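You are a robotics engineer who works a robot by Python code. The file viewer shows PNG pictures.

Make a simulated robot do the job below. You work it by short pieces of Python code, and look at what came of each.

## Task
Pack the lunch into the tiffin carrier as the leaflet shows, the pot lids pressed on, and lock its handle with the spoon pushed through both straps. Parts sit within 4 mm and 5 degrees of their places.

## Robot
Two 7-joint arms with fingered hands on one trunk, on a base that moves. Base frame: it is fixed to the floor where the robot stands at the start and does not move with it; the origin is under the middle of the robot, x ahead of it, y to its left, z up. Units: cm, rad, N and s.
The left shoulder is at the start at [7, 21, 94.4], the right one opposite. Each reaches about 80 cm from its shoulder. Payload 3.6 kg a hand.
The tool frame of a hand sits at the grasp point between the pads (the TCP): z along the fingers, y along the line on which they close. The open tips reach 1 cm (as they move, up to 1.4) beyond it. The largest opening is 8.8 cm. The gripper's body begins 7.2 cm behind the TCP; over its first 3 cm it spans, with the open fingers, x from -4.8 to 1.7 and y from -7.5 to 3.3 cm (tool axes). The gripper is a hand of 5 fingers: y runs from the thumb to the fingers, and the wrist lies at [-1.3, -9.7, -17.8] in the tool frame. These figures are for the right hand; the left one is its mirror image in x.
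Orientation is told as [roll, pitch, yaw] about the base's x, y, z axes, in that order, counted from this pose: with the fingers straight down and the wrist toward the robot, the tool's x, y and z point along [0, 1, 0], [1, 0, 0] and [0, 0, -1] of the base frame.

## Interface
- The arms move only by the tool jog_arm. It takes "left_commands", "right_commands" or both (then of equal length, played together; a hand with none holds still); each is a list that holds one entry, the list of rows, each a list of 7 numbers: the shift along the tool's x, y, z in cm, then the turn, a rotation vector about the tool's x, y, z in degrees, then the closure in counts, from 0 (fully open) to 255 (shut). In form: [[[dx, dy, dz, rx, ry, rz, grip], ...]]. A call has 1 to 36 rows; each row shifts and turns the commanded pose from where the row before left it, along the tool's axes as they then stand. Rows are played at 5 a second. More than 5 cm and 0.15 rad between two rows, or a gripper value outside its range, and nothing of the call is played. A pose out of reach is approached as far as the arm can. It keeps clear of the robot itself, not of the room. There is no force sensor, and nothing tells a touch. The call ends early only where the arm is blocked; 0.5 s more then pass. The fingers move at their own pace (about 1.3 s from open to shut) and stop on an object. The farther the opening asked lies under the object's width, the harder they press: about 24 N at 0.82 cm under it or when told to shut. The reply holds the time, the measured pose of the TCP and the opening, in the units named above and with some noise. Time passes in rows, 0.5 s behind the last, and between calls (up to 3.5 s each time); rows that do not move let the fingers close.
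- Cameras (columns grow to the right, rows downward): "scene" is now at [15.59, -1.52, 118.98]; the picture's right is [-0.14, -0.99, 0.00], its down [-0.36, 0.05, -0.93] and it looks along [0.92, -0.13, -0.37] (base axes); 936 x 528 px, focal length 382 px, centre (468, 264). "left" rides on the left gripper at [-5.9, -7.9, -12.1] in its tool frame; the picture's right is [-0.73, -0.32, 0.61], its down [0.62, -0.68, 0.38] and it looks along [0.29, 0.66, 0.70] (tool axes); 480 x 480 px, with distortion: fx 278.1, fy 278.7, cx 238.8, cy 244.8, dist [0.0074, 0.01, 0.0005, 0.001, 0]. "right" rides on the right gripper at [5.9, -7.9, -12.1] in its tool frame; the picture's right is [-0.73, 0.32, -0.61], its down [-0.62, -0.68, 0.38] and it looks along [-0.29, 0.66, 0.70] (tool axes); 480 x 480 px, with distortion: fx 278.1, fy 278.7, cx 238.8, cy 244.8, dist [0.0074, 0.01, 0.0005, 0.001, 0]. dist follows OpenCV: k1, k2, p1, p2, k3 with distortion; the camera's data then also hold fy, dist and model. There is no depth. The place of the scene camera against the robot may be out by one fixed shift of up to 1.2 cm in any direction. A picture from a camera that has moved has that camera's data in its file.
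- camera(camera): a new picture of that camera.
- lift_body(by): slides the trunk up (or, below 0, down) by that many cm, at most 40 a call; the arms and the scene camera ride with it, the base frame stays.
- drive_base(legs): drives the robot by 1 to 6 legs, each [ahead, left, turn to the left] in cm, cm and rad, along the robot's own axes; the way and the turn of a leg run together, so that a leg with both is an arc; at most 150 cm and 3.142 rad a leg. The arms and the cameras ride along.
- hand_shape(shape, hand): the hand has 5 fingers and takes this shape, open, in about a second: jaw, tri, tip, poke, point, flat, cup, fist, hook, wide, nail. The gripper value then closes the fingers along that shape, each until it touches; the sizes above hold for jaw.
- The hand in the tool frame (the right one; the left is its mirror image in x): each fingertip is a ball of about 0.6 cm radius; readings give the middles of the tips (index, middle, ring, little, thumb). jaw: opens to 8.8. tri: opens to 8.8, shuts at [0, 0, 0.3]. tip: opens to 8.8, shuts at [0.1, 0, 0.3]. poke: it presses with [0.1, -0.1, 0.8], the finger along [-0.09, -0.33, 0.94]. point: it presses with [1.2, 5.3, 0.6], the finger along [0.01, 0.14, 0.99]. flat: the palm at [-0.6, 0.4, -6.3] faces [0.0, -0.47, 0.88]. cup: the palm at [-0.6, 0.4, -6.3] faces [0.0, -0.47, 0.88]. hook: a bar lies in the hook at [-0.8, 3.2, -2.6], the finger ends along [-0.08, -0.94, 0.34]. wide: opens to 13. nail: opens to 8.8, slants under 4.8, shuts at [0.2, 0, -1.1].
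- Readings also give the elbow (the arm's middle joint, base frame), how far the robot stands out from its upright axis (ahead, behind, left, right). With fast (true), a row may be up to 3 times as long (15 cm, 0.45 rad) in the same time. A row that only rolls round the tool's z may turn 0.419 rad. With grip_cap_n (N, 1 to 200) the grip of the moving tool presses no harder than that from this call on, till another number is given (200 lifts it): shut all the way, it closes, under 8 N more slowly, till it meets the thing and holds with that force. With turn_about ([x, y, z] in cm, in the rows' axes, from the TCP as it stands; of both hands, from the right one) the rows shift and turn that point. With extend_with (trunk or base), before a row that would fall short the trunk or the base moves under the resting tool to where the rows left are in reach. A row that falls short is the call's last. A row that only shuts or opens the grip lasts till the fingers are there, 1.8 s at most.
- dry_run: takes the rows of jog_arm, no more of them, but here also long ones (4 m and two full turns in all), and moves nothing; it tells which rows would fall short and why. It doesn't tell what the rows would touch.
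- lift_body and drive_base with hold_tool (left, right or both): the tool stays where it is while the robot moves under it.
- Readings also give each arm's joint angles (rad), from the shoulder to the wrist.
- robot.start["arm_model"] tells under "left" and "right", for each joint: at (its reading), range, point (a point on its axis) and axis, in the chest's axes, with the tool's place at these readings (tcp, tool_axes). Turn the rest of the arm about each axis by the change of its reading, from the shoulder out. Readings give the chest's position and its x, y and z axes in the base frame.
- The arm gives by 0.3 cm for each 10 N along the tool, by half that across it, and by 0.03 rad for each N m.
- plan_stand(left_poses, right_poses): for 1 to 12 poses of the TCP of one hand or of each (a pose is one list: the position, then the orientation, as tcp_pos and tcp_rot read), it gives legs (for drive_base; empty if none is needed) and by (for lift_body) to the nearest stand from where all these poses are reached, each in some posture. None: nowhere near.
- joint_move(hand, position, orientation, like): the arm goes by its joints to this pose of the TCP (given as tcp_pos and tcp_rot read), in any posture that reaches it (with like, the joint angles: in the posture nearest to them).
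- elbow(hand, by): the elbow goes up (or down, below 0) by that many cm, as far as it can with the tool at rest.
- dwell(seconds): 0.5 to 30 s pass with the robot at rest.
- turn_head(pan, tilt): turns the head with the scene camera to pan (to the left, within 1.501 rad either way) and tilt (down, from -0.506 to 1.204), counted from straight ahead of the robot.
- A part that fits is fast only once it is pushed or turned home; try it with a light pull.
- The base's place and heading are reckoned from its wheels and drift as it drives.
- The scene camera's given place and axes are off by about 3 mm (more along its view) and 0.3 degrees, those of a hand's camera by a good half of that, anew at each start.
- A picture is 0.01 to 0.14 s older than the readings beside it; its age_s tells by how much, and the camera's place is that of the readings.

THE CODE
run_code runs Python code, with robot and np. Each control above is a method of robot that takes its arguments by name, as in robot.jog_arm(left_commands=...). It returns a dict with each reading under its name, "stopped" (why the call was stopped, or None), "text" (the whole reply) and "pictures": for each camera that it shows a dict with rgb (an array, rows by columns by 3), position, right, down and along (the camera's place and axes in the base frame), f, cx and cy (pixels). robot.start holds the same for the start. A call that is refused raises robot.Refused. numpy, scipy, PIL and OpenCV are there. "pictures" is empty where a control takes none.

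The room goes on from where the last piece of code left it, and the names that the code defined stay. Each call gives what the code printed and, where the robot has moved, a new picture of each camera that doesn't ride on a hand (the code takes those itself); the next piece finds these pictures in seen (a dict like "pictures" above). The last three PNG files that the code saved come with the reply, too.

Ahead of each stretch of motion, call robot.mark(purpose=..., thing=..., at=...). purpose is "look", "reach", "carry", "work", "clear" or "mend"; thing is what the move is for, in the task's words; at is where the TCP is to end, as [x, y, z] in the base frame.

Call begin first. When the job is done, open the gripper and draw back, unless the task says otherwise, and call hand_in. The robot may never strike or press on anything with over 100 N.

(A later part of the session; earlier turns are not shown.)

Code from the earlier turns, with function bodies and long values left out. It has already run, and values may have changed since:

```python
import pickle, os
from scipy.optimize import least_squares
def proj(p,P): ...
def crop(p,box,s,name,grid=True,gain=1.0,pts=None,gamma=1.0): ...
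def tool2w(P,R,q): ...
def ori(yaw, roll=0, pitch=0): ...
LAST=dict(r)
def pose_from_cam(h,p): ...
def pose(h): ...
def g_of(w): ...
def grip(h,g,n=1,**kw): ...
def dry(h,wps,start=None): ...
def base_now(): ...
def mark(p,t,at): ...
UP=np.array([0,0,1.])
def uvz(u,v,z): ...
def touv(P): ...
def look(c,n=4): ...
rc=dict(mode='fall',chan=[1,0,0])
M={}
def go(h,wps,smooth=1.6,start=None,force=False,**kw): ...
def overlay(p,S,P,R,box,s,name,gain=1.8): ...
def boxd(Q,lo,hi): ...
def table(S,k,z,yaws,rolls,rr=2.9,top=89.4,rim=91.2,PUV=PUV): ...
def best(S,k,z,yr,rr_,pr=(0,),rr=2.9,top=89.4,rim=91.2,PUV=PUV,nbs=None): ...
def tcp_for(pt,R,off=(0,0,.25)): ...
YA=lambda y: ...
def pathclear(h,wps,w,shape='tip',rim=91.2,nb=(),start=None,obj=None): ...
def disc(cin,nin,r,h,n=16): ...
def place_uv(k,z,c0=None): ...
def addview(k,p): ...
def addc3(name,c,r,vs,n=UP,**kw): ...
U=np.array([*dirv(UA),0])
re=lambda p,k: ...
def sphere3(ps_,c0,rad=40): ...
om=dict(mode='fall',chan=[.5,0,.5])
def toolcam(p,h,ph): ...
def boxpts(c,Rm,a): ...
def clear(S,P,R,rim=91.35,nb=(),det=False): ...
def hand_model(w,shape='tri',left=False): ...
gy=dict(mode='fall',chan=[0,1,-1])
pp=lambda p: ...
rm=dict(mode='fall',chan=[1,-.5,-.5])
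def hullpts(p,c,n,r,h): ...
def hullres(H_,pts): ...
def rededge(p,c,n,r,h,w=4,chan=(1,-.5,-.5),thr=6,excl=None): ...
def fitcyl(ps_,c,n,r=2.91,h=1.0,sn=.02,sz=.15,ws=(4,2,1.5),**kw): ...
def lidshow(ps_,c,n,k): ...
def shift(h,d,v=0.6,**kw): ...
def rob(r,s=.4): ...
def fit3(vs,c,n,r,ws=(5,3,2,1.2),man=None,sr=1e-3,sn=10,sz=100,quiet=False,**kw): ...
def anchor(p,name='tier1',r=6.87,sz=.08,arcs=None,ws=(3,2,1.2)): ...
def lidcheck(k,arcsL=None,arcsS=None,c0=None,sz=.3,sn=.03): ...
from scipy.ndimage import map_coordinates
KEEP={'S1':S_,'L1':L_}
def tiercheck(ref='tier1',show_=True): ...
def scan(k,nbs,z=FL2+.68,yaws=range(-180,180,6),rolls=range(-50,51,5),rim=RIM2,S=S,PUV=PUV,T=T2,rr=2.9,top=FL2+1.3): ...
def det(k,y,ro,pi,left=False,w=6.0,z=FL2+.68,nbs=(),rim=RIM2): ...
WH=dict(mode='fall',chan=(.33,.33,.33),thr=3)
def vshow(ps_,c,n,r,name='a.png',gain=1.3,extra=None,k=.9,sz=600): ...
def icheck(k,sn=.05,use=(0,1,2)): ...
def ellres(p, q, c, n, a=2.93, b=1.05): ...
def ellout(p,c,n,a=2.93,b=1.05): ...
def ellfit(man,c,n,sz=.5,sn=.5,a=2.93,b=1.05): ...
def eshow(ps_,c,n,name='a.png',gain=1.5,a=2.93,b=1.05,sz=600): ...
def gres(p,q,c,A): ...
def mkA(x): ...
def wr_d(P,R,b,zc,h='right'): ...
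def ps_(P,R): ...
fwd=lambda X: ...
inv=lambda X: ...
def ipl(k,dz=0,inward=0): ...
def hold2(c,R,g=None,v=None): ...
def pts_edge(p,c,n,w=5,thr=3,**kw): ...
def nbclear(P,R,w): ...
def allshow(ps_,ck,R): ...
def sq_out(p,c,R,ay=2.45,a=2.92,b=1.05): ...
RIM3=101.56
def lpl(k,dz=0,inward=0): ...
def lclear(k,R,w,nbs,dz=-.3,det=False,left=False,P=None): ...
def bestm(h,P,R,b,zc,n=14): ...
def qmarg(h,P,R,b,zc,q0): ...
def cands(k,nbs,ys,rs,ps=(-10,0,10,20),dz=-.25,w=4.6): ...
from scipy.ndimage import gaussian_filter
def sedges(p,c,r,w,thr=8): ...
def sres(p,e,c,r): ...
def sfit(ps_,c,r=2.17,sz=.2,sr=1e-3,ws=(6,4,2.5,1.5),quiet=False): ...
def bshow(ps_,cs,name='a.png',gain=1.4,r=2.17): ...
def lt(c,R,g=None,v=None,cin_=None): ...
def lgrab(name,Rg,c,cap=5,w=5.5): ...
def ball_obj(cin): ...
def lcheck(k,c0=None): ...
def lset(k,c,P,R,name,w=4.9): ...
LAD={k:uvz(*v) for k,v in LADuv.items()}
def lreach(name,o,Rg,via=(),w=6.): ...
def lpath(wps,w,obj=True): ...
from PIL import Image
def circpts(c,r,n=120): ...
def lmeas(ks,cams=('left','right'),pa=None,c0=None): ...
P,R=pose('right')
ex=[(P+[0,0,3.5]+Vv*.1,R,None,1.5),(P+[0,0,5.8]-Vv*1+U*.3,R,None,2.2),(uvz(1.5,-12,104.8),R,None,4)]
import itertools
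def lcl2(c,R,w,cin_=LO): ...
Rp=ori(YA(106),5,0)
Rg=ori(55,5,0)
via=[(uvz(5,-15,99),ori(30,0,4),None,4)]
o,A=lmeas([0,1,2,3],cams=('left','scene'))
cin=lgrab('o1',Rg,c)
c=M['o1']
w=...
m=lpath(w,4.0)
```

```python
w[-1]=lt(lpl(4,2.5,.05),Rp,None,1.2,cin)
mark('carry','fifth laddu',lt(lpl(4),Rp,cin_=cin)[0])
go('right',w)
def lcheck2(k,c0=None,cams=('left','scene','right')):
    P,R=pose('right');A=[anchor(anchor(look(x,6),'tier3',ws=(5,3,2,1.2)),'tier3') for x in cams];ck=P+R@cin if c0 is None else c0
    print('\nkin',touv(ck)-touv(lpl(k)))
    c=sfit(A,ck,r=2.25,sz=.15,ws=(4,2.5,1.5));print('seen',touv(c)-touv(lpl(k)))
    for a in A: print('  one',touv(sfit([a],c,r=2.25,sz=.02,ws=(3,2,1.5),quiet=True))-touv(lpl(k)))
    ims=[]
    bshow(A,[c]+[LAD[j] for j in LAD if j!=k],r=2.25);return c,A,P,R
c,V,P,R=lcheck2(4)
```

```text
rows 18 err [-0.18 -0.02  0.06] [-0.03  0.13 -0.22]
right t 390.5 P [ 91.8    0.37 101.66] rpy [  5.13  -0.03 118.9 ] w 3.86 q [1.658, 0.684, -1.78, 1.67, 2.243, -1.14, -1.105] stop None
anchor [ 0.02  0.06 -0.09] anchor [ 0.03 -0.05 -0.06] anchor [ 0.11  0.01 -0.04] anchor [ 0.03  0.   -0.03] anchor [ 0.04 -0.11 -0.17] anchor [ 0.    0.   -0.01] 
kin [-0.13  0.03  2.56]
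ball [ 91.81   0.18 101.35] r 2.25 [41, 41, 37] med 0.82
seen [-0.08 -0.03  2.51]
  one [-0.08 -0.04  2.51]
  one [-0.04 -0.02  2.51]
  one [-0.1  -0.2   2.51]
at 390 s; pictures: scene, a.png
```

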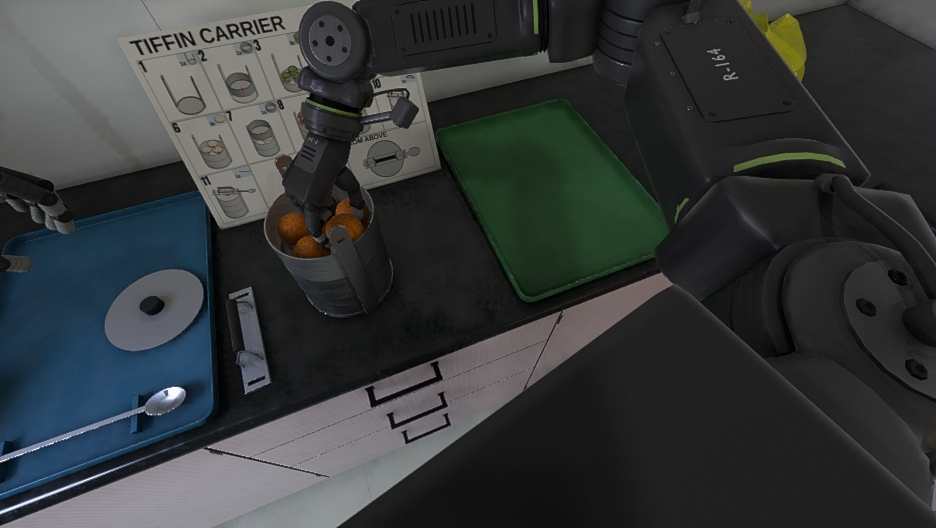

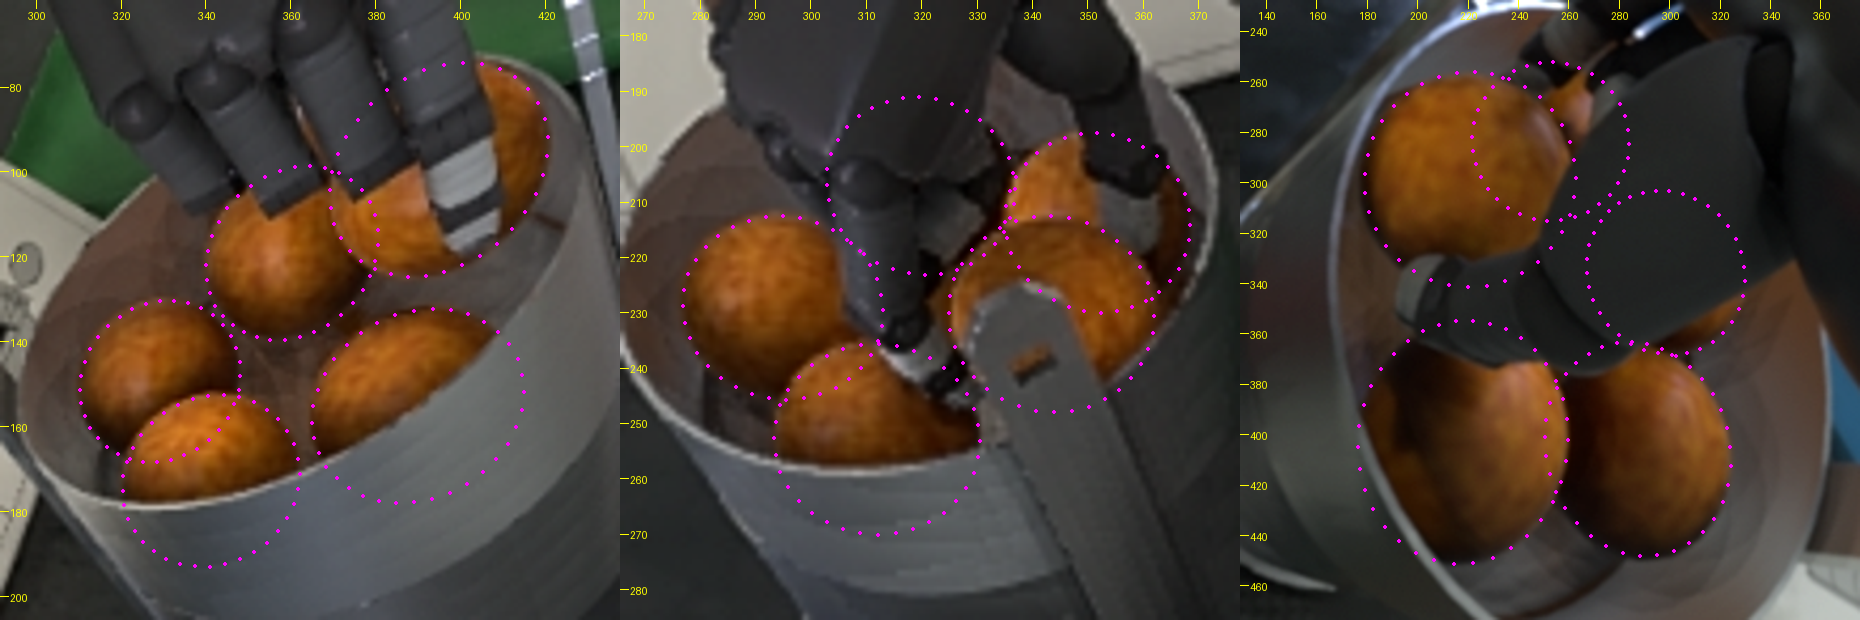

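```python
d=np.array([0,0,-2.55])
go('right',[(P+d*.6,R,None,.9),(P+d,R,None,.5)],start=(P,R),smooth=1.2)
c,V,P,R=lcheck2(4)
```

```text
rows 5 err [ 0.01  0.03 -0.06] [-0.06 -0.1   0.05]
right t 391.8 P [91.81  0.4  99.06] rpy [  5.08   0.07 118.95] w 3.86 q [1.604, 0.675, -1.787, 1.656, 2.21, -1.107, -1.126] stop None
anchor [ 0.04  0.08 -0.09] anchor [ 0.03 -0.05 -0.07] anchor [ 0.14  0.   -0.04] anchor [ 0.03  0.   -0.04] anchor [ 0.07 -0.05 -0.09] anchor [ 0.    0.   -0.01] 
kin [-0.11  0.05 -0.05]
ball [91.9   0.29 98.72] r 2.25 [16, 8, 20] med 0.48
seen [ 0.04  0.05 -0.12]
  one [ 0.08 -0.22 -0.12]
  one [ 0.31  0.1  -0.12]
  one [ 0.04  0.04 -0.12]
at 392 s; pictures: scene, a.png
```

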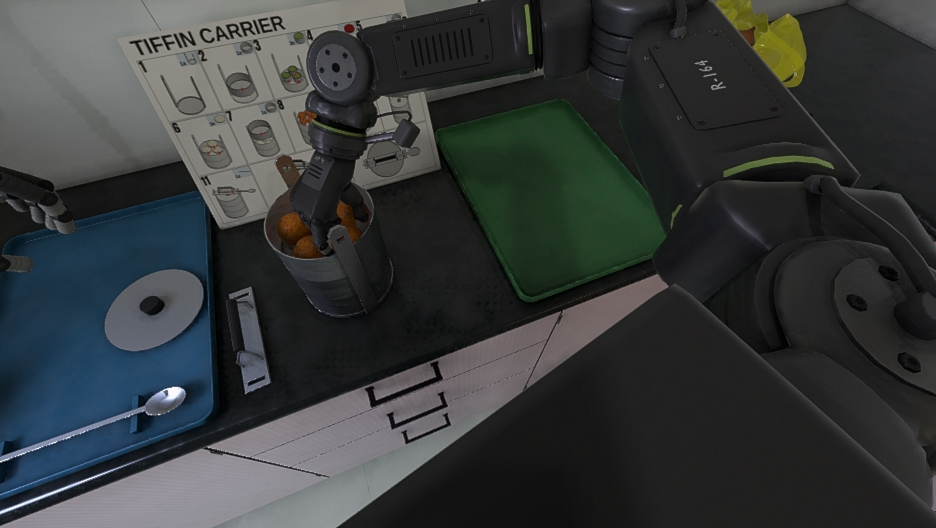

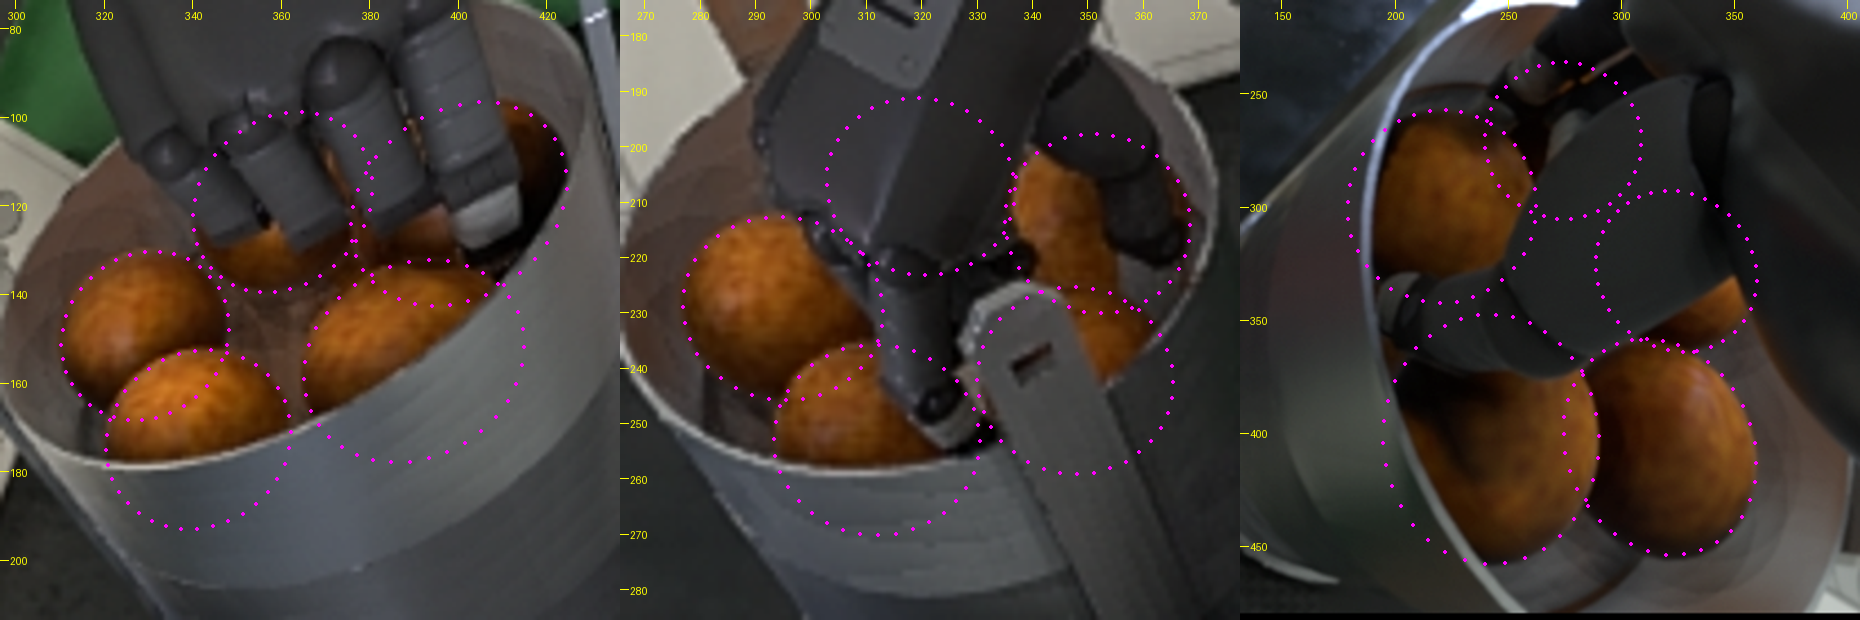

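```python
mark('clear','fifth laddu',P+[0,0,6])
grip('right',g_of(4.6))
LAD[4]=c
P,R=pose('right')
ex=[(P+[0,0,3.2],R,None,1.2),(P+[0,0,5.8]+U*.6,R,None,2.2),(uvz(-1.5,-7,106),R,None,3.5)]
print(lpath(ex,4.6,obj=False))
Rr=look('right');Image.fromarray(Rr['rgb']).save('b.png')
```

```text
w 4.55 [[-0.08, 2.78, 0.33], [-0.74, -0.2, -4.81], [-2.17, -0.51, -5.35], [-3.13, -0.56, -5.83], [-0.08, -3.08, 0.22]] None
frame [0.4 0.6 0.9 1.3 1.9 2.8] balls [-0.2  0.1  0.7  1.6  2.9]
[ 0.41 -0.18]
at 393 s; pictures: scene, b.png
```

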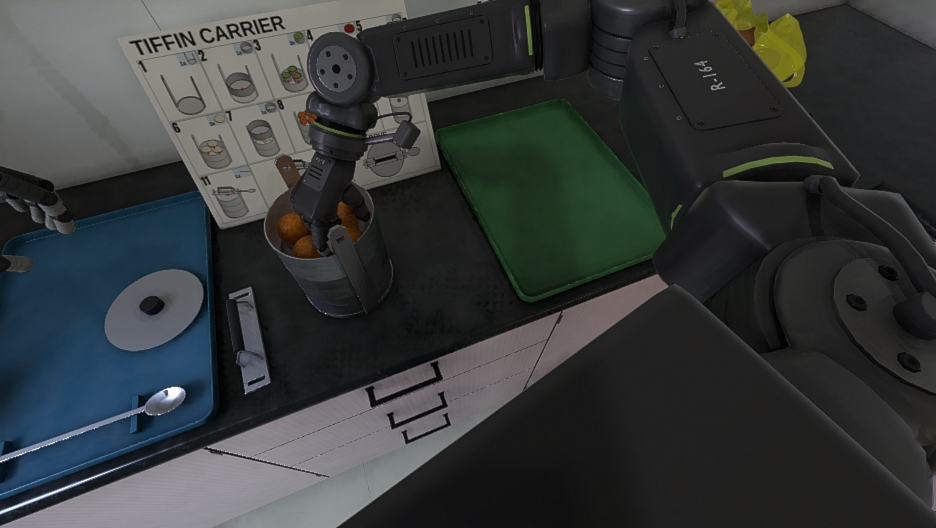

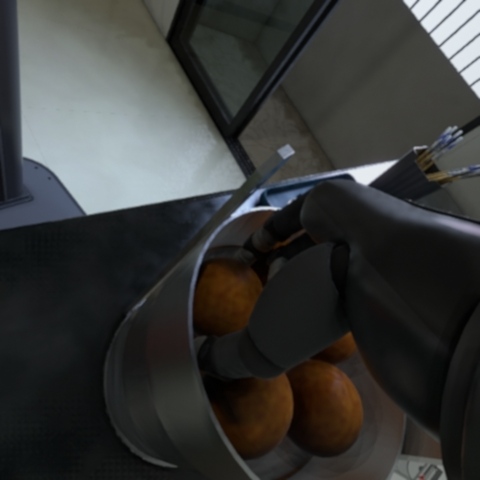

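```python
TCr=toolcam(Rr,'right',Rr)
def camat(T,P,R):
    q=dict(T);q.update(position=P+R@T['position'],right=R@T['right'],down=R@T['down'],along=R@T['along']);return q
import cv2
mask=np.ones((480,480),np.uint8);cv2.fillPoly(mask,[np.array([(185,395),(185,320),(235,250),(238,225),(320,168),(480,205),(480,480),(400,480),(330,390)])],0)
mask=np.pad(mask,1);dt=cv2.distanceTransform(mask,cv2.DIST_L2,5)[1:-1,1:-1]
K=np.vstack([circpts(M['tier3'],7,12),[uvz(u,0,z) for u in(-12,-8,0,8,11) for z in(103,106.5)]])
S=hand_model(4.6,'tip');b,zc=base_now();out=[]
for y,ro,pi in itertools.product((35,45,55,65,75),(-10,0,10,20),(-10,0,10,20)):
    R_=ori(YA(y),ro,pi)
    for u,v,z in itertools.product((-4,0,4,8,12),(-14,-17,-20),(98,101,104,107)):
        P_=uvz(u,v,z);q=camat(TCr,P_,R_);uv=proj(q,K)
        if (uv<0).any() or (uv>479).any():continue
        m=dt[uv[:,1].astype(int),uv[:,0].astype(int)].min()
        if m<15:continue
        W_=tool2w(P_,R_,S[:,:3]);lf=((112+(W_[:,2]-85.4)*.5-W_[:,0])*.89-S[:,3]).min()
        cl=clear(S,P_,R_,RIM3)
        if cl<5 or lf<5:continue
        cu=touv(q['position']);out.append((round(np.linalg.norm(cu-[-2,0,104]),1),y,ro,pi,u,v,z,int(m),np.round(cu,1),round(cl,1),round(wr_d(P_,R_,b,zc),1)))
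out.sort(key=lambda t:t[0])
for t in out[:25]:print(t)
```

```text
(np.float64(25.7), 45, 20, -10, -4, -17, 104, 18, array([ -8.4, -20.4, 118.3]), np.float64(7.5), np.float64(43.1))
(np.float64(26.1), 55, 20, -10, -4, -17, 104, 15, array([ -7.7, -21.1, 118.3]), np.float64(7.3), np.float64(44.6))
(np.float64(26.5), 45, 10, -10, -4, -17, 107, 21, array([-10.1, -18.7, 121. ]), np.float64(8.6), np.float64(40.3))
(np.float64(27.1), 55, 20, 10, -4, -17, 101, 23, array([-10.9, -24. , 112.8]), np.float64(7.2), np.float64(42.9))
(np.float64(27.4), 55, 0, 0, -4, -17, 107, 16, array([-13. , -20.1, 119.1]), np.float64(8.7), np.float64(37.6))
(np.float64(27.4), 55, 20, -10, 0, -17, 107, 21, array([ -3.7, -21.1, 121.3]), np.float64(8.3), np.float64(48.4))
(np.float64(27.5), 45, 20, -10, -4, -17, 107, 26, array([ -8.4, -20.4, 121.3]), np.float64(8.6), np.float64(43.2))
(np.float64(27.7), 65, 20, 20, 0, -17, 101, 18, array([ -6.8, -26.4, 111.1]), np.float64(7.0), np.float64(48.3))
(np.float64(28.0), 55, 20, 20, -4, -17, 101, 19, array([-12.4, -25. , 111.1]), np.float64(7.3), np.float64(42.2))
(np.float64(28.3), 45, 20, 0, -4, -17, 107, 23, array([-10.2, -21.7, 120.2]), np.float64(8.9), np.float64(41.5))
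(np.float64(28.3), 75, 20, 20, 4, -17, 101, 17, array([ -1.1, -27.4, 111.1]), np.float64(7.6), np.float64(54.3))
(np.float64(28.5), 55, -10, 20, -4, -17, 107, 15, array([-16.2, -22.3, 114.6]), np.float64(9.3), np.float64(34.5))
(np.float64(29.2), 75, 20, -10, 8, -17, 107, 17, array([  5.9, -22.1, 121.3]), np.float64(10.1), np.float64(58.7))
(np.float64(29.7), 55, 20, -10, 0, -20, 107, 29, array([ -3.7, -24.1, 121.3]), np.float64(11.0), np.float64(49.5))
(np.float64(29.7), 65, 20, 0, 0, -20, 104, 25, array([ -4.2, -26.5, 117.2]), np.float64(10.0), np.float64(50.1))
(np.float64(29.8), 45, 20, -10, -4, -20, 107, 36, array([ -8.4, -23.4, 121.3]), np.float64(11.3), np.float64(44.3))
(np.float64(29.8), 55, 20, 0, -4, -20, 104, 35, array([ -9.3, -25.7, 117.2]), np.float64(10.3), np.float64(44.8))
(np.float64(30.1), 55, 10, 10, -4, -20, 104, 18, array([-12.5, -25.9, 115.3]), np.float64(10.4), np.float64(41.3))
(np.float64(30.2), 55, 20, -10, -4, -20, 107, 28, array([ -7.7, -24.1, 121.3]), np.float64(11.1), np.float64(45.8))
(np.float64(30.2), 65, 20, -10, 0, -20, 107, 28, array([ -3. , -24.7, 121.3]), np.float64(10.8), np.float64(50.8))
(np.float64(30.3), 65, 20, -10, 4, -20, 107, 22, array([  1. , -24.7, 121.3]), np.float64(11.4), np.float64(54.5))
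(np.float64(30.4), 65, 10, 0, 0, -20, 107, 21, array([ -6.3, -25.6, 119.8]), np.float64(11.0), np.float64(47.2))
(np.float64(30.4), 65, 20, 10, -4, -20, 101, 17, array([ -9.6, -28.1, 112.8]), np.float64(10.0), np.float64(46.5))
(np.float64(30.5), 55, 10, 0, -4, -20, 107, 32, array([-11.2, -24.4, 119.8]), np.float64(11.3), np.float64(41.9))
(np.float64(30.6), 65, 20, 20, 0, -20, 101, 33, array([ -6.8, -29.4, 111.1]), np.float64(10.0), np.float64(49.7))
at 393 s; pictures: none, as the robot has not moved
```

```python
Rk=ori(YA(56),20,2);Pk=uvz(-2,-18,104.2)
w=ex+[(uvz(-2,-13,105.5),ori(YA(80),13,1),None,4),(Pk,Rk,None,3)]
print(lpath(w,4.6,obj=False))
mark('clear','fifth laddu',Pk)
go('right',w,start=(P,R))
o,A=lmeas([0,1,2,3,4],cams=('left','scene','right'))
bshow(A,list(o.values()),r=2.25);Image.fromarray(A[2]['rgb']).save('b.png')
```

```text
frame [0.4 0.7 0.9 1.5 2.  3. ] balls [-0.2  0.1  0.7  1.7]
[ 0.42 -0.18]
rows 15 err [ 0.11 -0.17  0.02] [ 0.45 -0.04 -0.13]
right t 396.4 P [ 97.86 -15.76 104.22] rpy [20.14 -2.31 68.31] w 4.62 q [1.682, 1.14, -1.785, 1.614, 2.314, -1.087, -0.677] stop None
anchor [ 0.03  0.06 -0.14] anchor [ 0.02 -0.06 -0.07] anchor [ 0.11 -0.01 -0.05] anchor [ 0.03  0.01 -0.05] anchor [-0.23  0.26 -0.14] anchor [-0.    0.04 -0.03] 
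0 3 [ 0.01  0.12 -0.07] | 0 1 [-0.04  0.08 -0.07] | 0 1 [ 0.01  0.13 -0.08] | 0 1 [ 0.04  0.1  -0.05] | 
1 3 [-0.07  0.15 -0.08] | 1 1 [ 0.01  0.1  -0.09] | 1 1 [-0.08  0.19 -0.06] | 1 1 [-0.1   0.11 -0.07] | 
2 3 [ 0.03 -0.01 -0.11] | 2 1 [-0.01  0.1  -0.06] | 2 1 [-0.01 -0.03 -0.07] | 2 1 [ 0.03 -0.04 -0.06] | 
3 3 [-0.11  0.04 -0.06] | 3 1 [-0.06  0.05 -0.05] | 3 1 [-0.13  0.03 -0.06] | 3 1 [-0.14  0.05 -0.05] | 
4 3 [-0.04  0.05 -0.08] | 4 1 [-0.03  0.08 -0.04] | 4 1 [ 0.31  0.21 -0.05] | 4 1 [-0.05 -0.1  -0.06] |
at 396 s; pictures: scene, a.png, b.png
```

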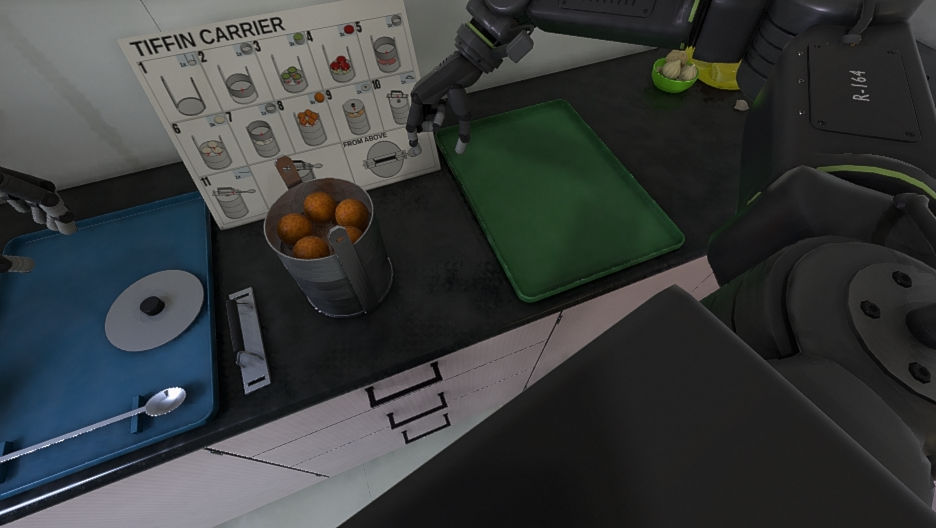

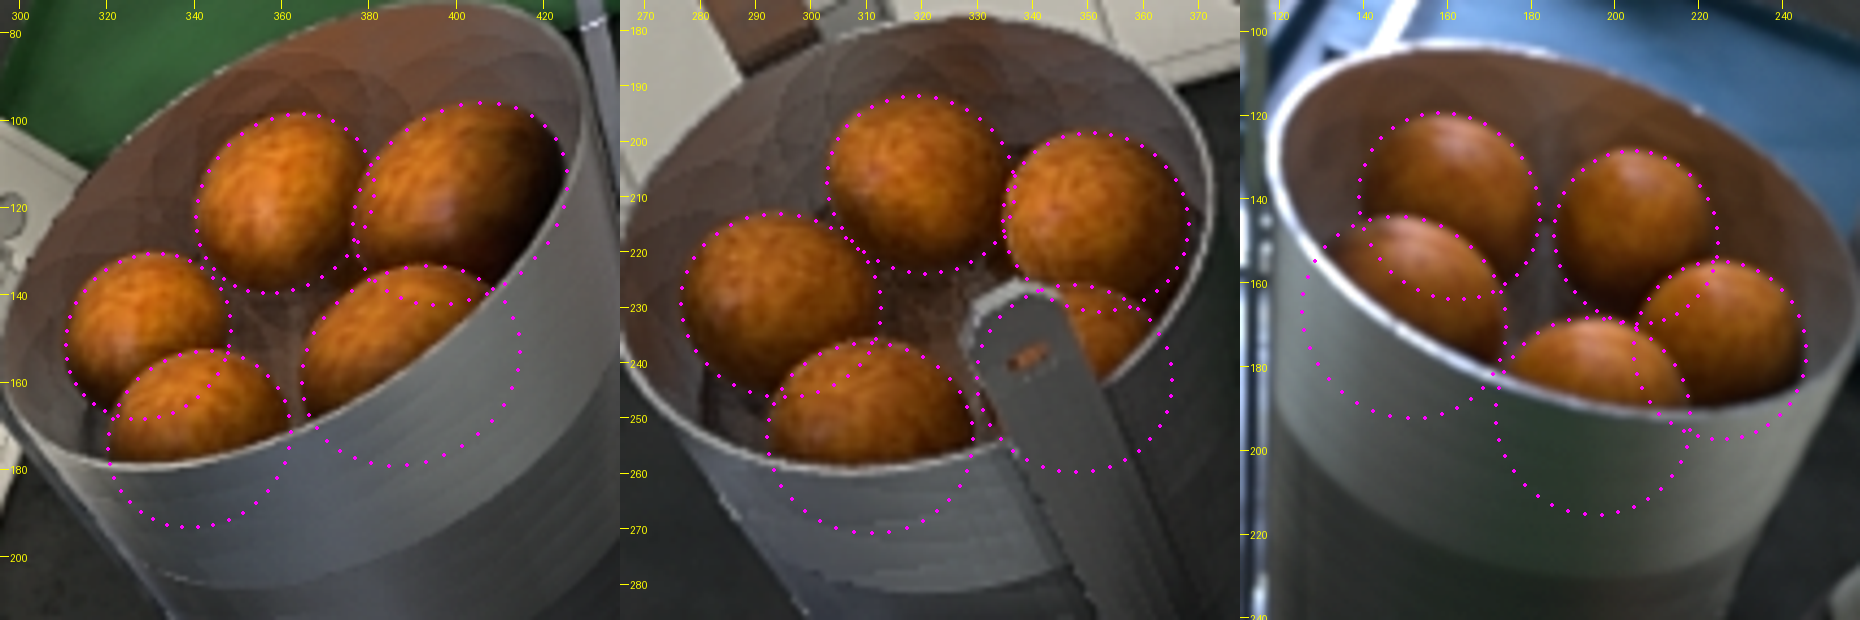

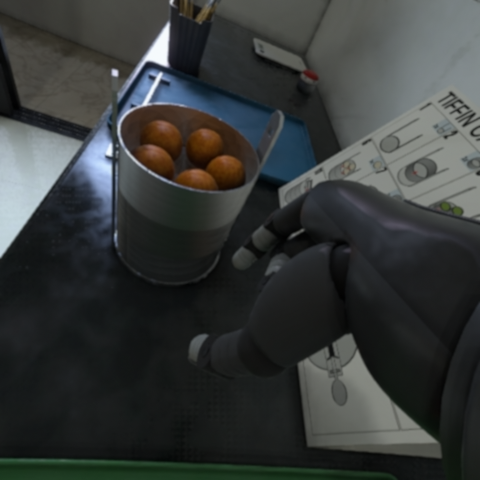

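```python
LAD.update(o)
KEEP['S9'],KEEP['L9'],KEEP['R9']=A[1],A[0],A[2]
print({k:(np.round(v['position'],1).tolist()) for k,v in KEEP.items() if isinstance(v,dict) and 'position' in v})
print(rm,om,gy,rc,WH)
S_=A[1]
crop(S_,(90,255,290,440),6,'a.png',gain=1.6)
Image.fromarray(A[0]['rgb']).resize((960,960),Image.LANCZOS).save('b.png')
```

```text
{'S1': [64.6, 4.7, 136.8], 'L1': [81.3, 26.4, 107.1], 'L2': [103.6, 40.0, 105.5], 'S2': [64.7, 4.7, 136.8], 'S3': [64.7, 4.6, 137.1], 'L3': [82.3, 27.5, 119.3], 'S4': [65.2, 0.5, 138.0], 'R4': [113.9, -35.7, 118.1], 'S5': [63.9, 2.4, 150.8], 'L5': [75.8, 32.6, 134.3], 'L6': [102.9, 24.7, 105.1], 'S9': [58.1, -1.3, 140.4], 'L9': [82.6, 27.0, 123.2], 'R9': [93.6, -22.7, 117.0]}
{'mode': 'fall', 'chan': [1, -0.5, -0.5]} {'mode': 'fall', 'chan': [0.5, 0, 0.5]} {'mode': 'fall', 'chan': [0, 1, -1]} {'mode': 'fall', 'chan': [1, 0, 0]} {'mode': 'fall', 'chan': (0.33, 0.33, 0.33), 'thr': 3}
at 396 s; pictures: a.png, b.png
```

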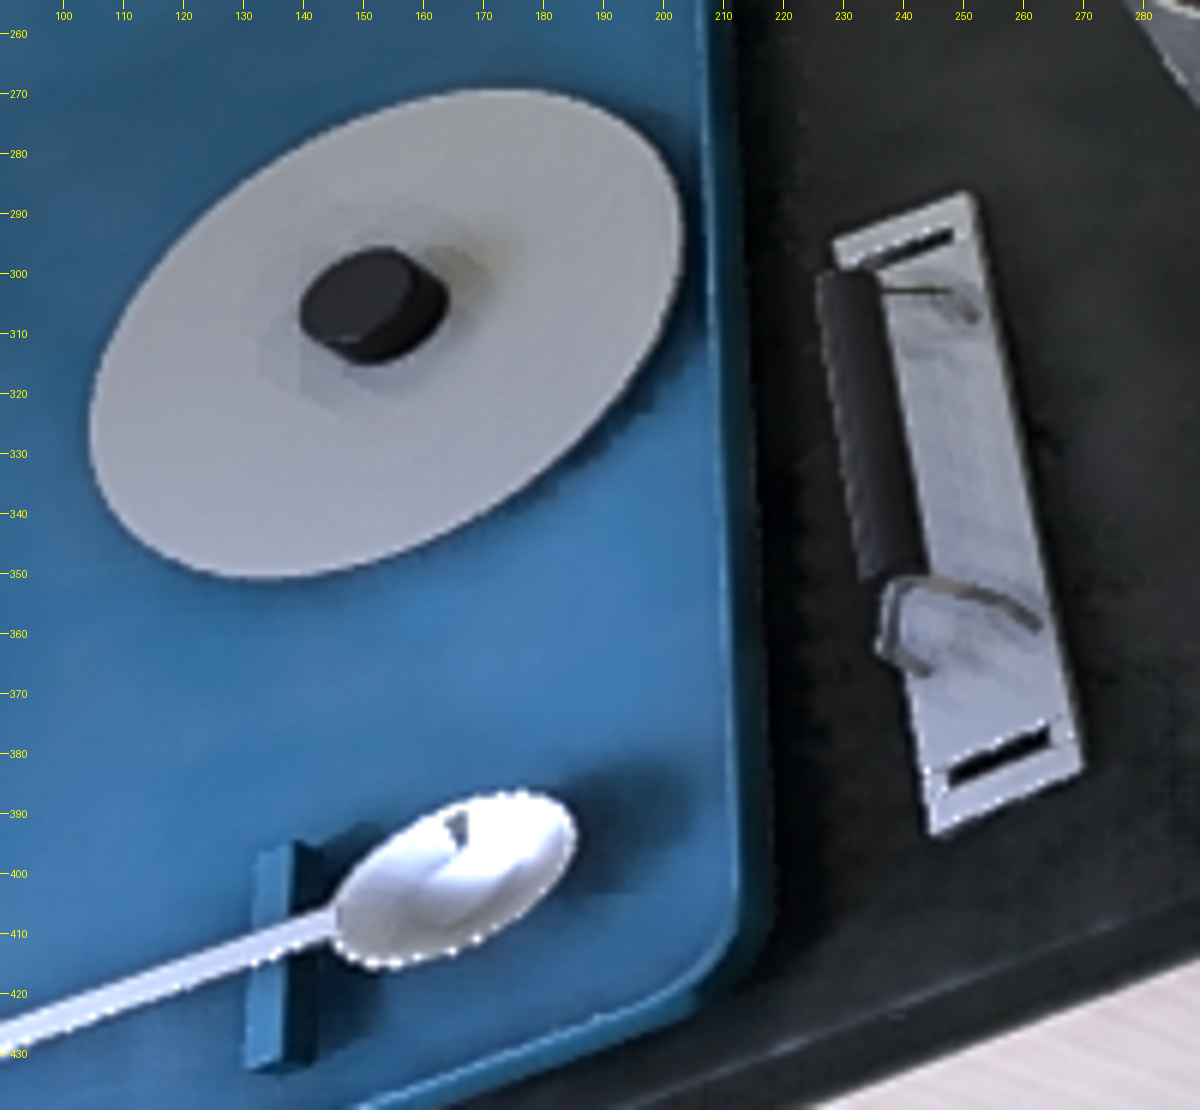

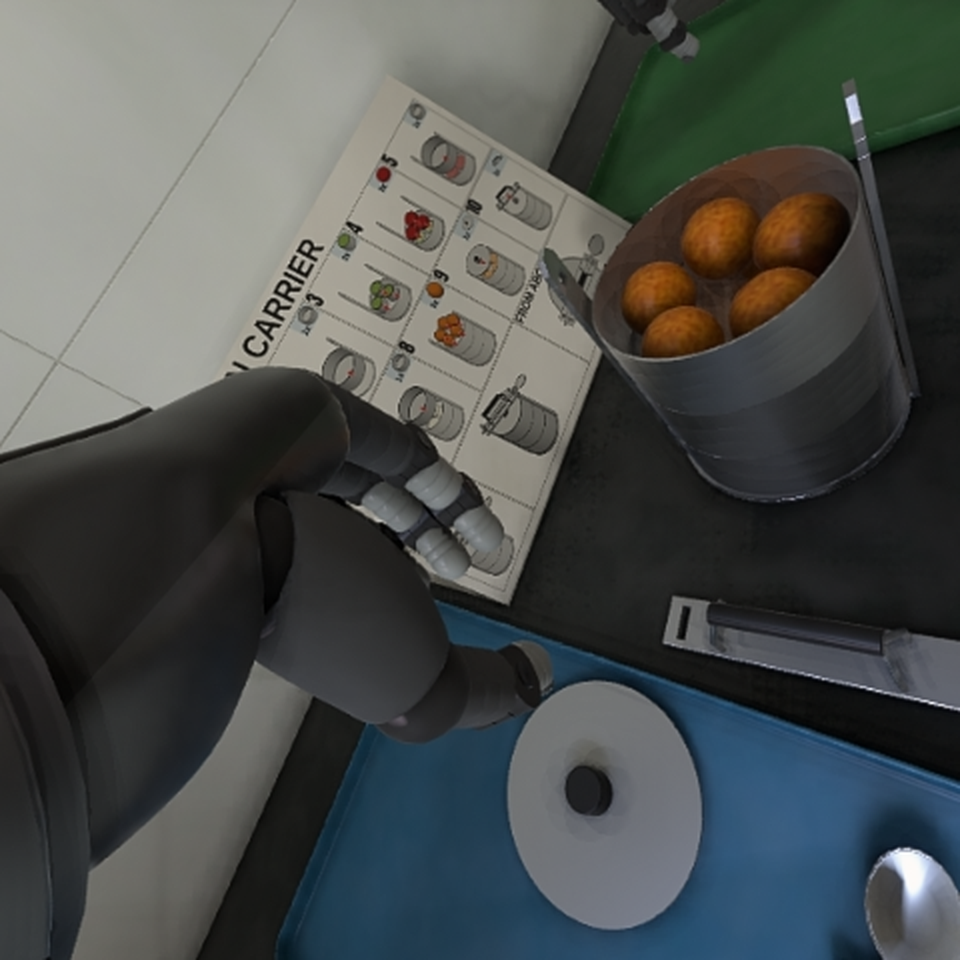

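```python
S9,L9=KEEP['S9'],KEEP['L9']
cl_,nl_,rl_=fit3([(S9,rc),(L9,rc)],M['lid'],UP,7.02,sr=.3,sn=1e-4,ws=(4,2.5,1.5))
def cylout(p,c,r,z0,z1,n=60):
    pts=np.vstack([circpts([c[0],c[1],z0],r,n),circpts([c[0],c[1],z1],r,n)]);return proj(p,pts)
from scipy.spatial import ConvexHull
def hulld(q,e):
    h=ConvexHull(q);return (e@h.equations[:,:2].T+h.equations[:,2]).max(1)
def blob_edges(p,c,rad=22,chan=(1/3,1/3,1/3)):
    g=gaussian_filter(p['rgb'].astype(float)@np.array(chan),.5);q=proj(p,c)[0];out=[]
    for a in np.linspace(0,2*np.pi,72,endpoint=False):
        s=np.arange(0,rad,.1);xy=q+s[:,None]*[np.cos(a),np.sin(a)];v=map_coordinates(g,[xy[:,1],xy[:,0]],order=1)
        d=v[10:]-v[:-10];i=np.argmax(d);out.append(xy[i+5])
    return np.array(out)
E=[(p,blob_edges(p,M['knob']-[0,0,.6])) for p in (S9,L9)]
def f(x):return np.concatenate([hulld(cylout(p,x[:2],x[2],x[3],x[4]),e) for p,e in E])
s=least_squares(f,[102.6,31.3,1.3,86.3,87.5],loss='soft_l1',f_scale=.3);print(s.x,np.median(abs(s.fun)));KN=s.x
ims=[]
for k in ('S9','L9','L2','L6','L1'):
    p=KEEP[k];q=np.vstack([proj(p,circpts(cl_,rl_,60)),cylout(p,KN[:2],KN[2],KN[3],KN[4],20)]);u0,v0=q.mean(0).astype(int);hw=int(min(240,max(np.ptp(q,axis=0))*.65))
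    crop(p,(u0-hw,v0-hw,u0+hw,v0+hw),600/(2*hw)+1e-6,'t.png',gain=1.5,pts=q if k[1]=='9' else None);ims.append(np.array(Image.open('t.png'))[:600,:600])
os.remove('t.png');Image.fromarray(np.hstack(ims[:2])).save('a.png');Image.fromarray(np.hstack(ims[2:])).save('b.png')
```

```text
c [102.58  31.25  86.34] tilt [-0. -0.] r 6.979 med 0.10 [120, 120]
[102.56  31.25   1.37  86.41  87.66] 0.14962431003004895
at 396 s; pictures: a.png, b.png
```

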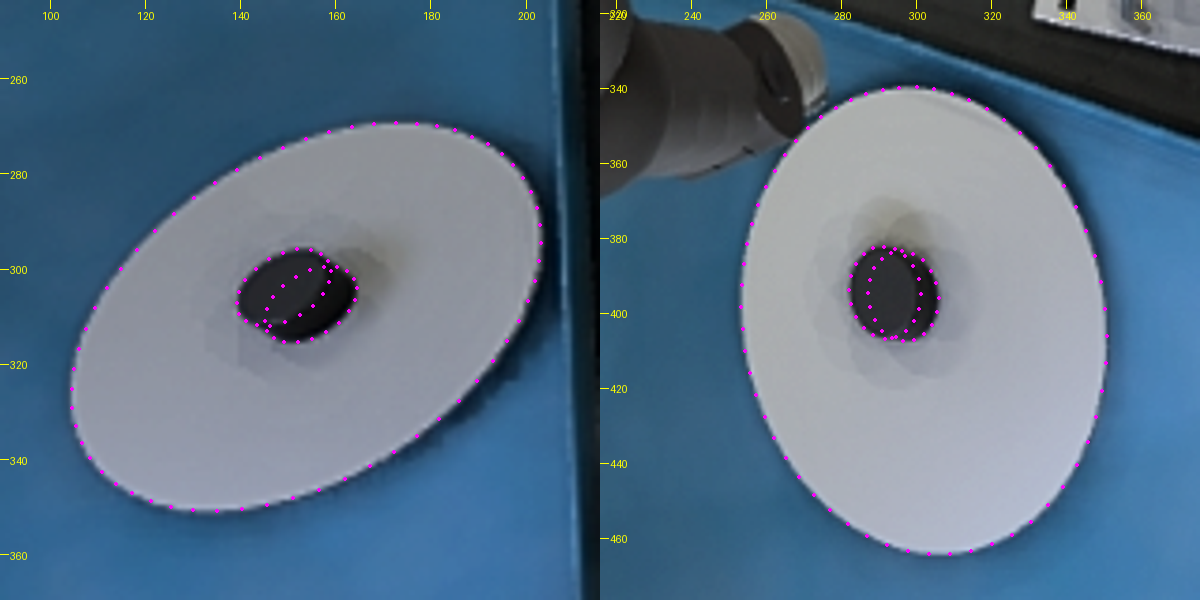

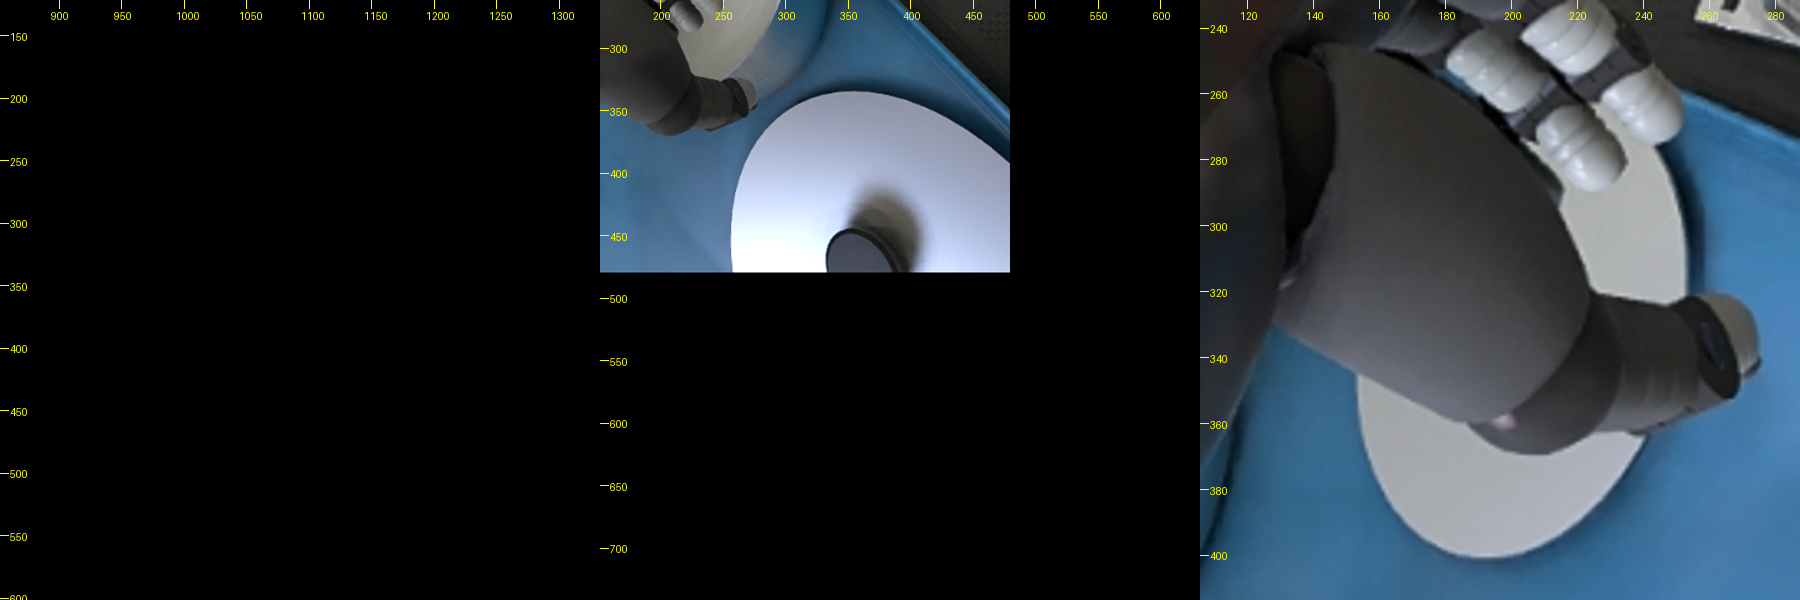

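```python
M['lid']=np.array([102.57,31.25,86.32]);M['knob']=np.array([102.57,31.25,87.62])
Rl=ori(-50);KO=np.array([.17,0,0])
Pg=np.array([102.57,31.25,87.42])-Rl@KO
print(dry('left',[(Pg+[0,0,3],Rl),(Pg,Rl),(Pg+[0,0,4],Rl),(uvz(0,16,104),Rl),(uvz(0,0,104),Rl),(uvz(0,0,102.3),Rl)]))
mark('reach','lid',Pg)
go('left',[(Pg+[-1,-.6,9],Rl,g_of(4.4),4.5),(Pg+[0,0,3],Rl,None,2.5)])
L_=look('left');S_=look('scene')
c,n,r_=fit3([(L_,rc)],M['lid'],UP,6.99,sn=1e-4,sz=.15,ws=(6,4,2.5,1.5))
c2,n,r_=fit3([(S_,rc)],M['lid'],UP,6.99,sn=1e-4,sz=.15,ws=(4,2.5,1.5))
q=np.vstack([proj(L_,circpts(c,6.99,90)),cylout(L_,c[:2],1.35,c[2]+.08,c[2]+1.3,24)])
crop(L_,(100,130,480,480),3,'a.png',gain=1.3,pts=q);print(LAST['left_fingertips'])
```

```text
every row is in reach
left fingertips at the last pose, as now bent (base frame): [[96.5, 0.4, 101.9], [97.6, 1.3, 101.9], [98.7, 2.2, 102.2], [99.7, 2.9, 103.2], [94.1, 4.1, 102.0]]
rows 9 err [-0.09  0.04 -0.2 ] [-0.05  0.02  0.14]
left t 398.9 P [102.35  31.18  90.22] rpy [ -0.04  -0.02 -49.86] w 4.27 q [1.075, 0.744, -1.192, 1.239, 1.639, -0.958, -0.737] stop None
c [102.59  31.33  86.26] tilt [0. 0.] r 6.990 med 0.17 [97]
c [102.45  31.26  86.42] tilt [-0. -0.] r 6.990 med 0.10 [113]
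[[-0.46, 2.77, 0.26], [0.92, 2.84, 0.28], [2.32, 2.72, 0.06], [3.55, 2.85, -0.99], [-0.01, -2.73, 0.23]]
at 399 s; pictures: scene, a.png
```

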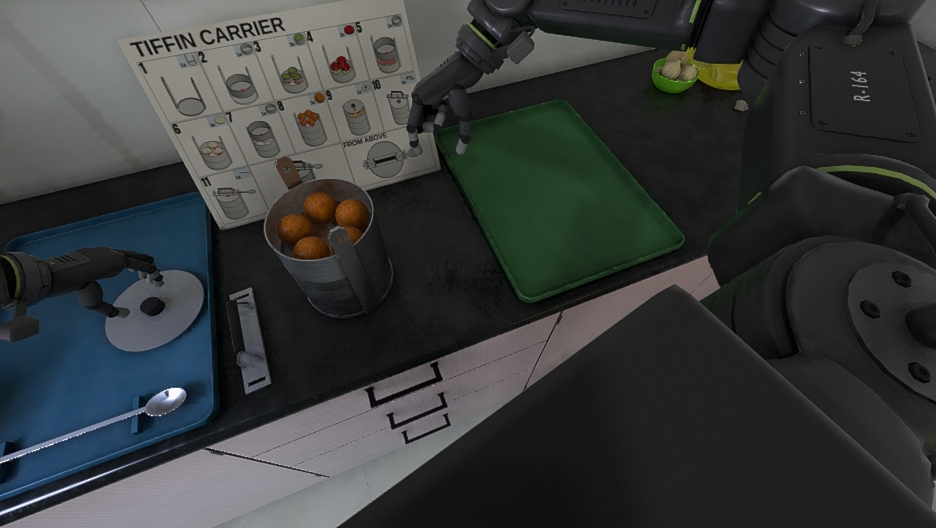

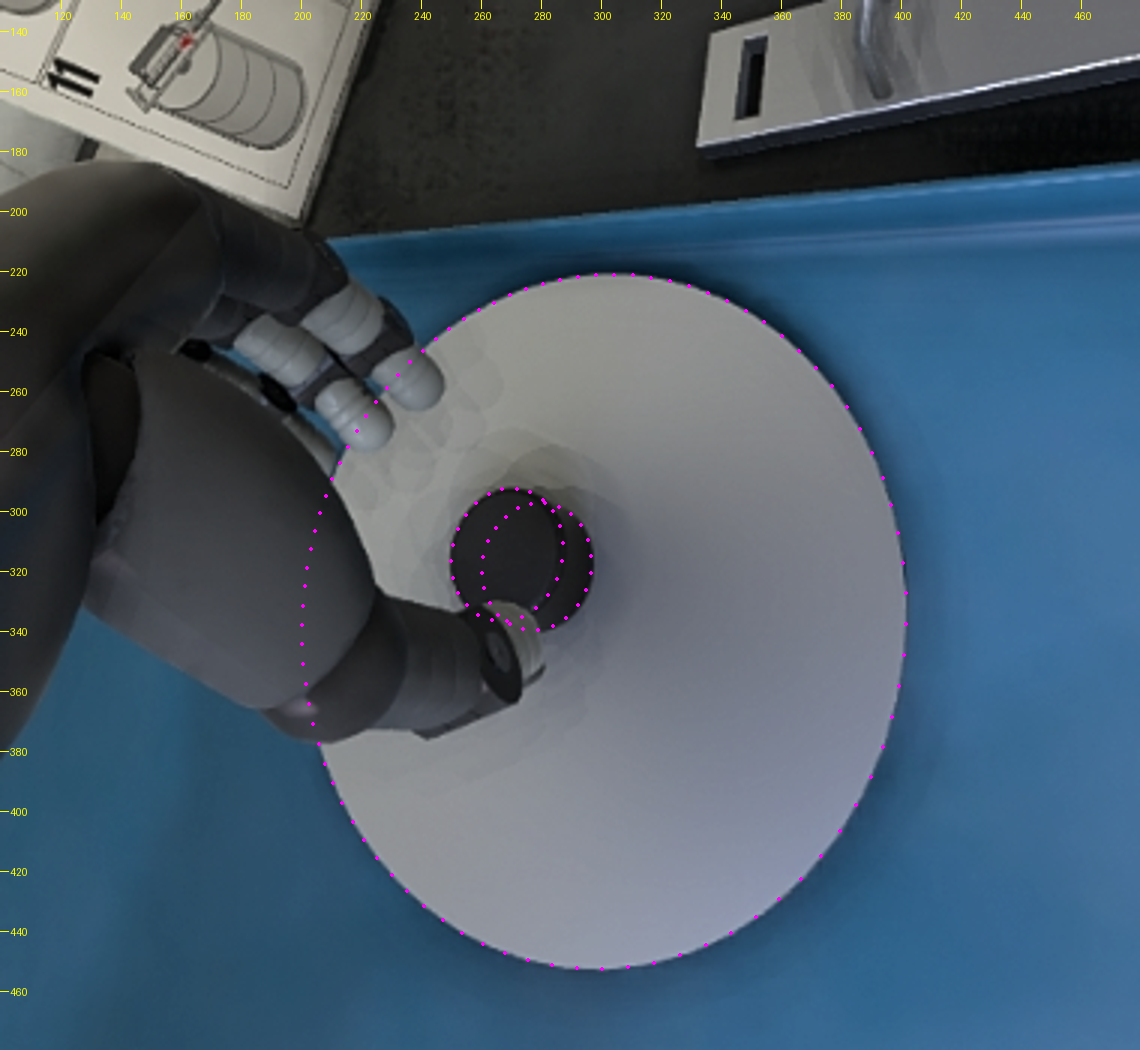

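```python
KEEP['L10']=L_
P,R=pose_from_cam('left',L_)
Pg=np.array([c[0],c[1],c[2]+1.12])-Rl@KO
go('left',[(Pg+[0,0,.9],Rl,g_of(3.9),1.4),(Pg,Rl,None,.6)],start=(P,R),smooth=1.2)
L_=look('left');P,R=pose_from_cam('left',L_)
c,n,r_=fit3([(L_,rc)],c,UP,6.99,sn=1e-4,sz=.15,ws=(6,4,2.5,1.5));print(R.T@(c-P));KEEP['L11']=L_
e=R.T@(c-P)
if abs(e[0]-.17)<.25 and abs(e[1])<.35 and .85<e[2]<1.3:
    grip('left',255,grip_cap_n=14)
    L_=look('left');P,R=pose_from_cam('left',L_)
    c,n,r_=fit3([(L_,rc)],c,UP,6.99,sz=.15,ws=(6,4,2.5,1.5));cin=R.T@(c-P);nin=R.T@n;print(cin,nin)
crop(L_,(100,130,480,480),3,'a.png',gain=1.3,pts=proj(L_,circpts(c,6.99,90)))
```

```text
rows 5 err [-0.01 -0.04  0.07] [ 0.02 -0.03  0.12]
left t 400.8 P [102.45  31.18  87.45] rpy [  0.04  -0.01 -49.88] w 3.98 q [1.031, 0.705, -1.187, 1.169, 1.641, -0.927, -0.796] stop None
c [102.52  31.31  86.27] tilt [-0.  0.] r 6.990 med 0.17 [97]
[ 0.13 -0.06  1.18]
w 2.06 [[-0.52, 1.37, 0.35], [0.86, 1.59, 0.26], [2.34, 1.01, 0.01], [3.55, 1.24, -1.05], [-0.05, -1.79, 0.18]] None
c [102.71  31.21  86.28] tilt [0.01 0.18] r 6.990 med 0.06 [96]
[0.24 0.13 1.17] [ 0. -0. -1.]
at 402 s; pictures: scene, a.png
```

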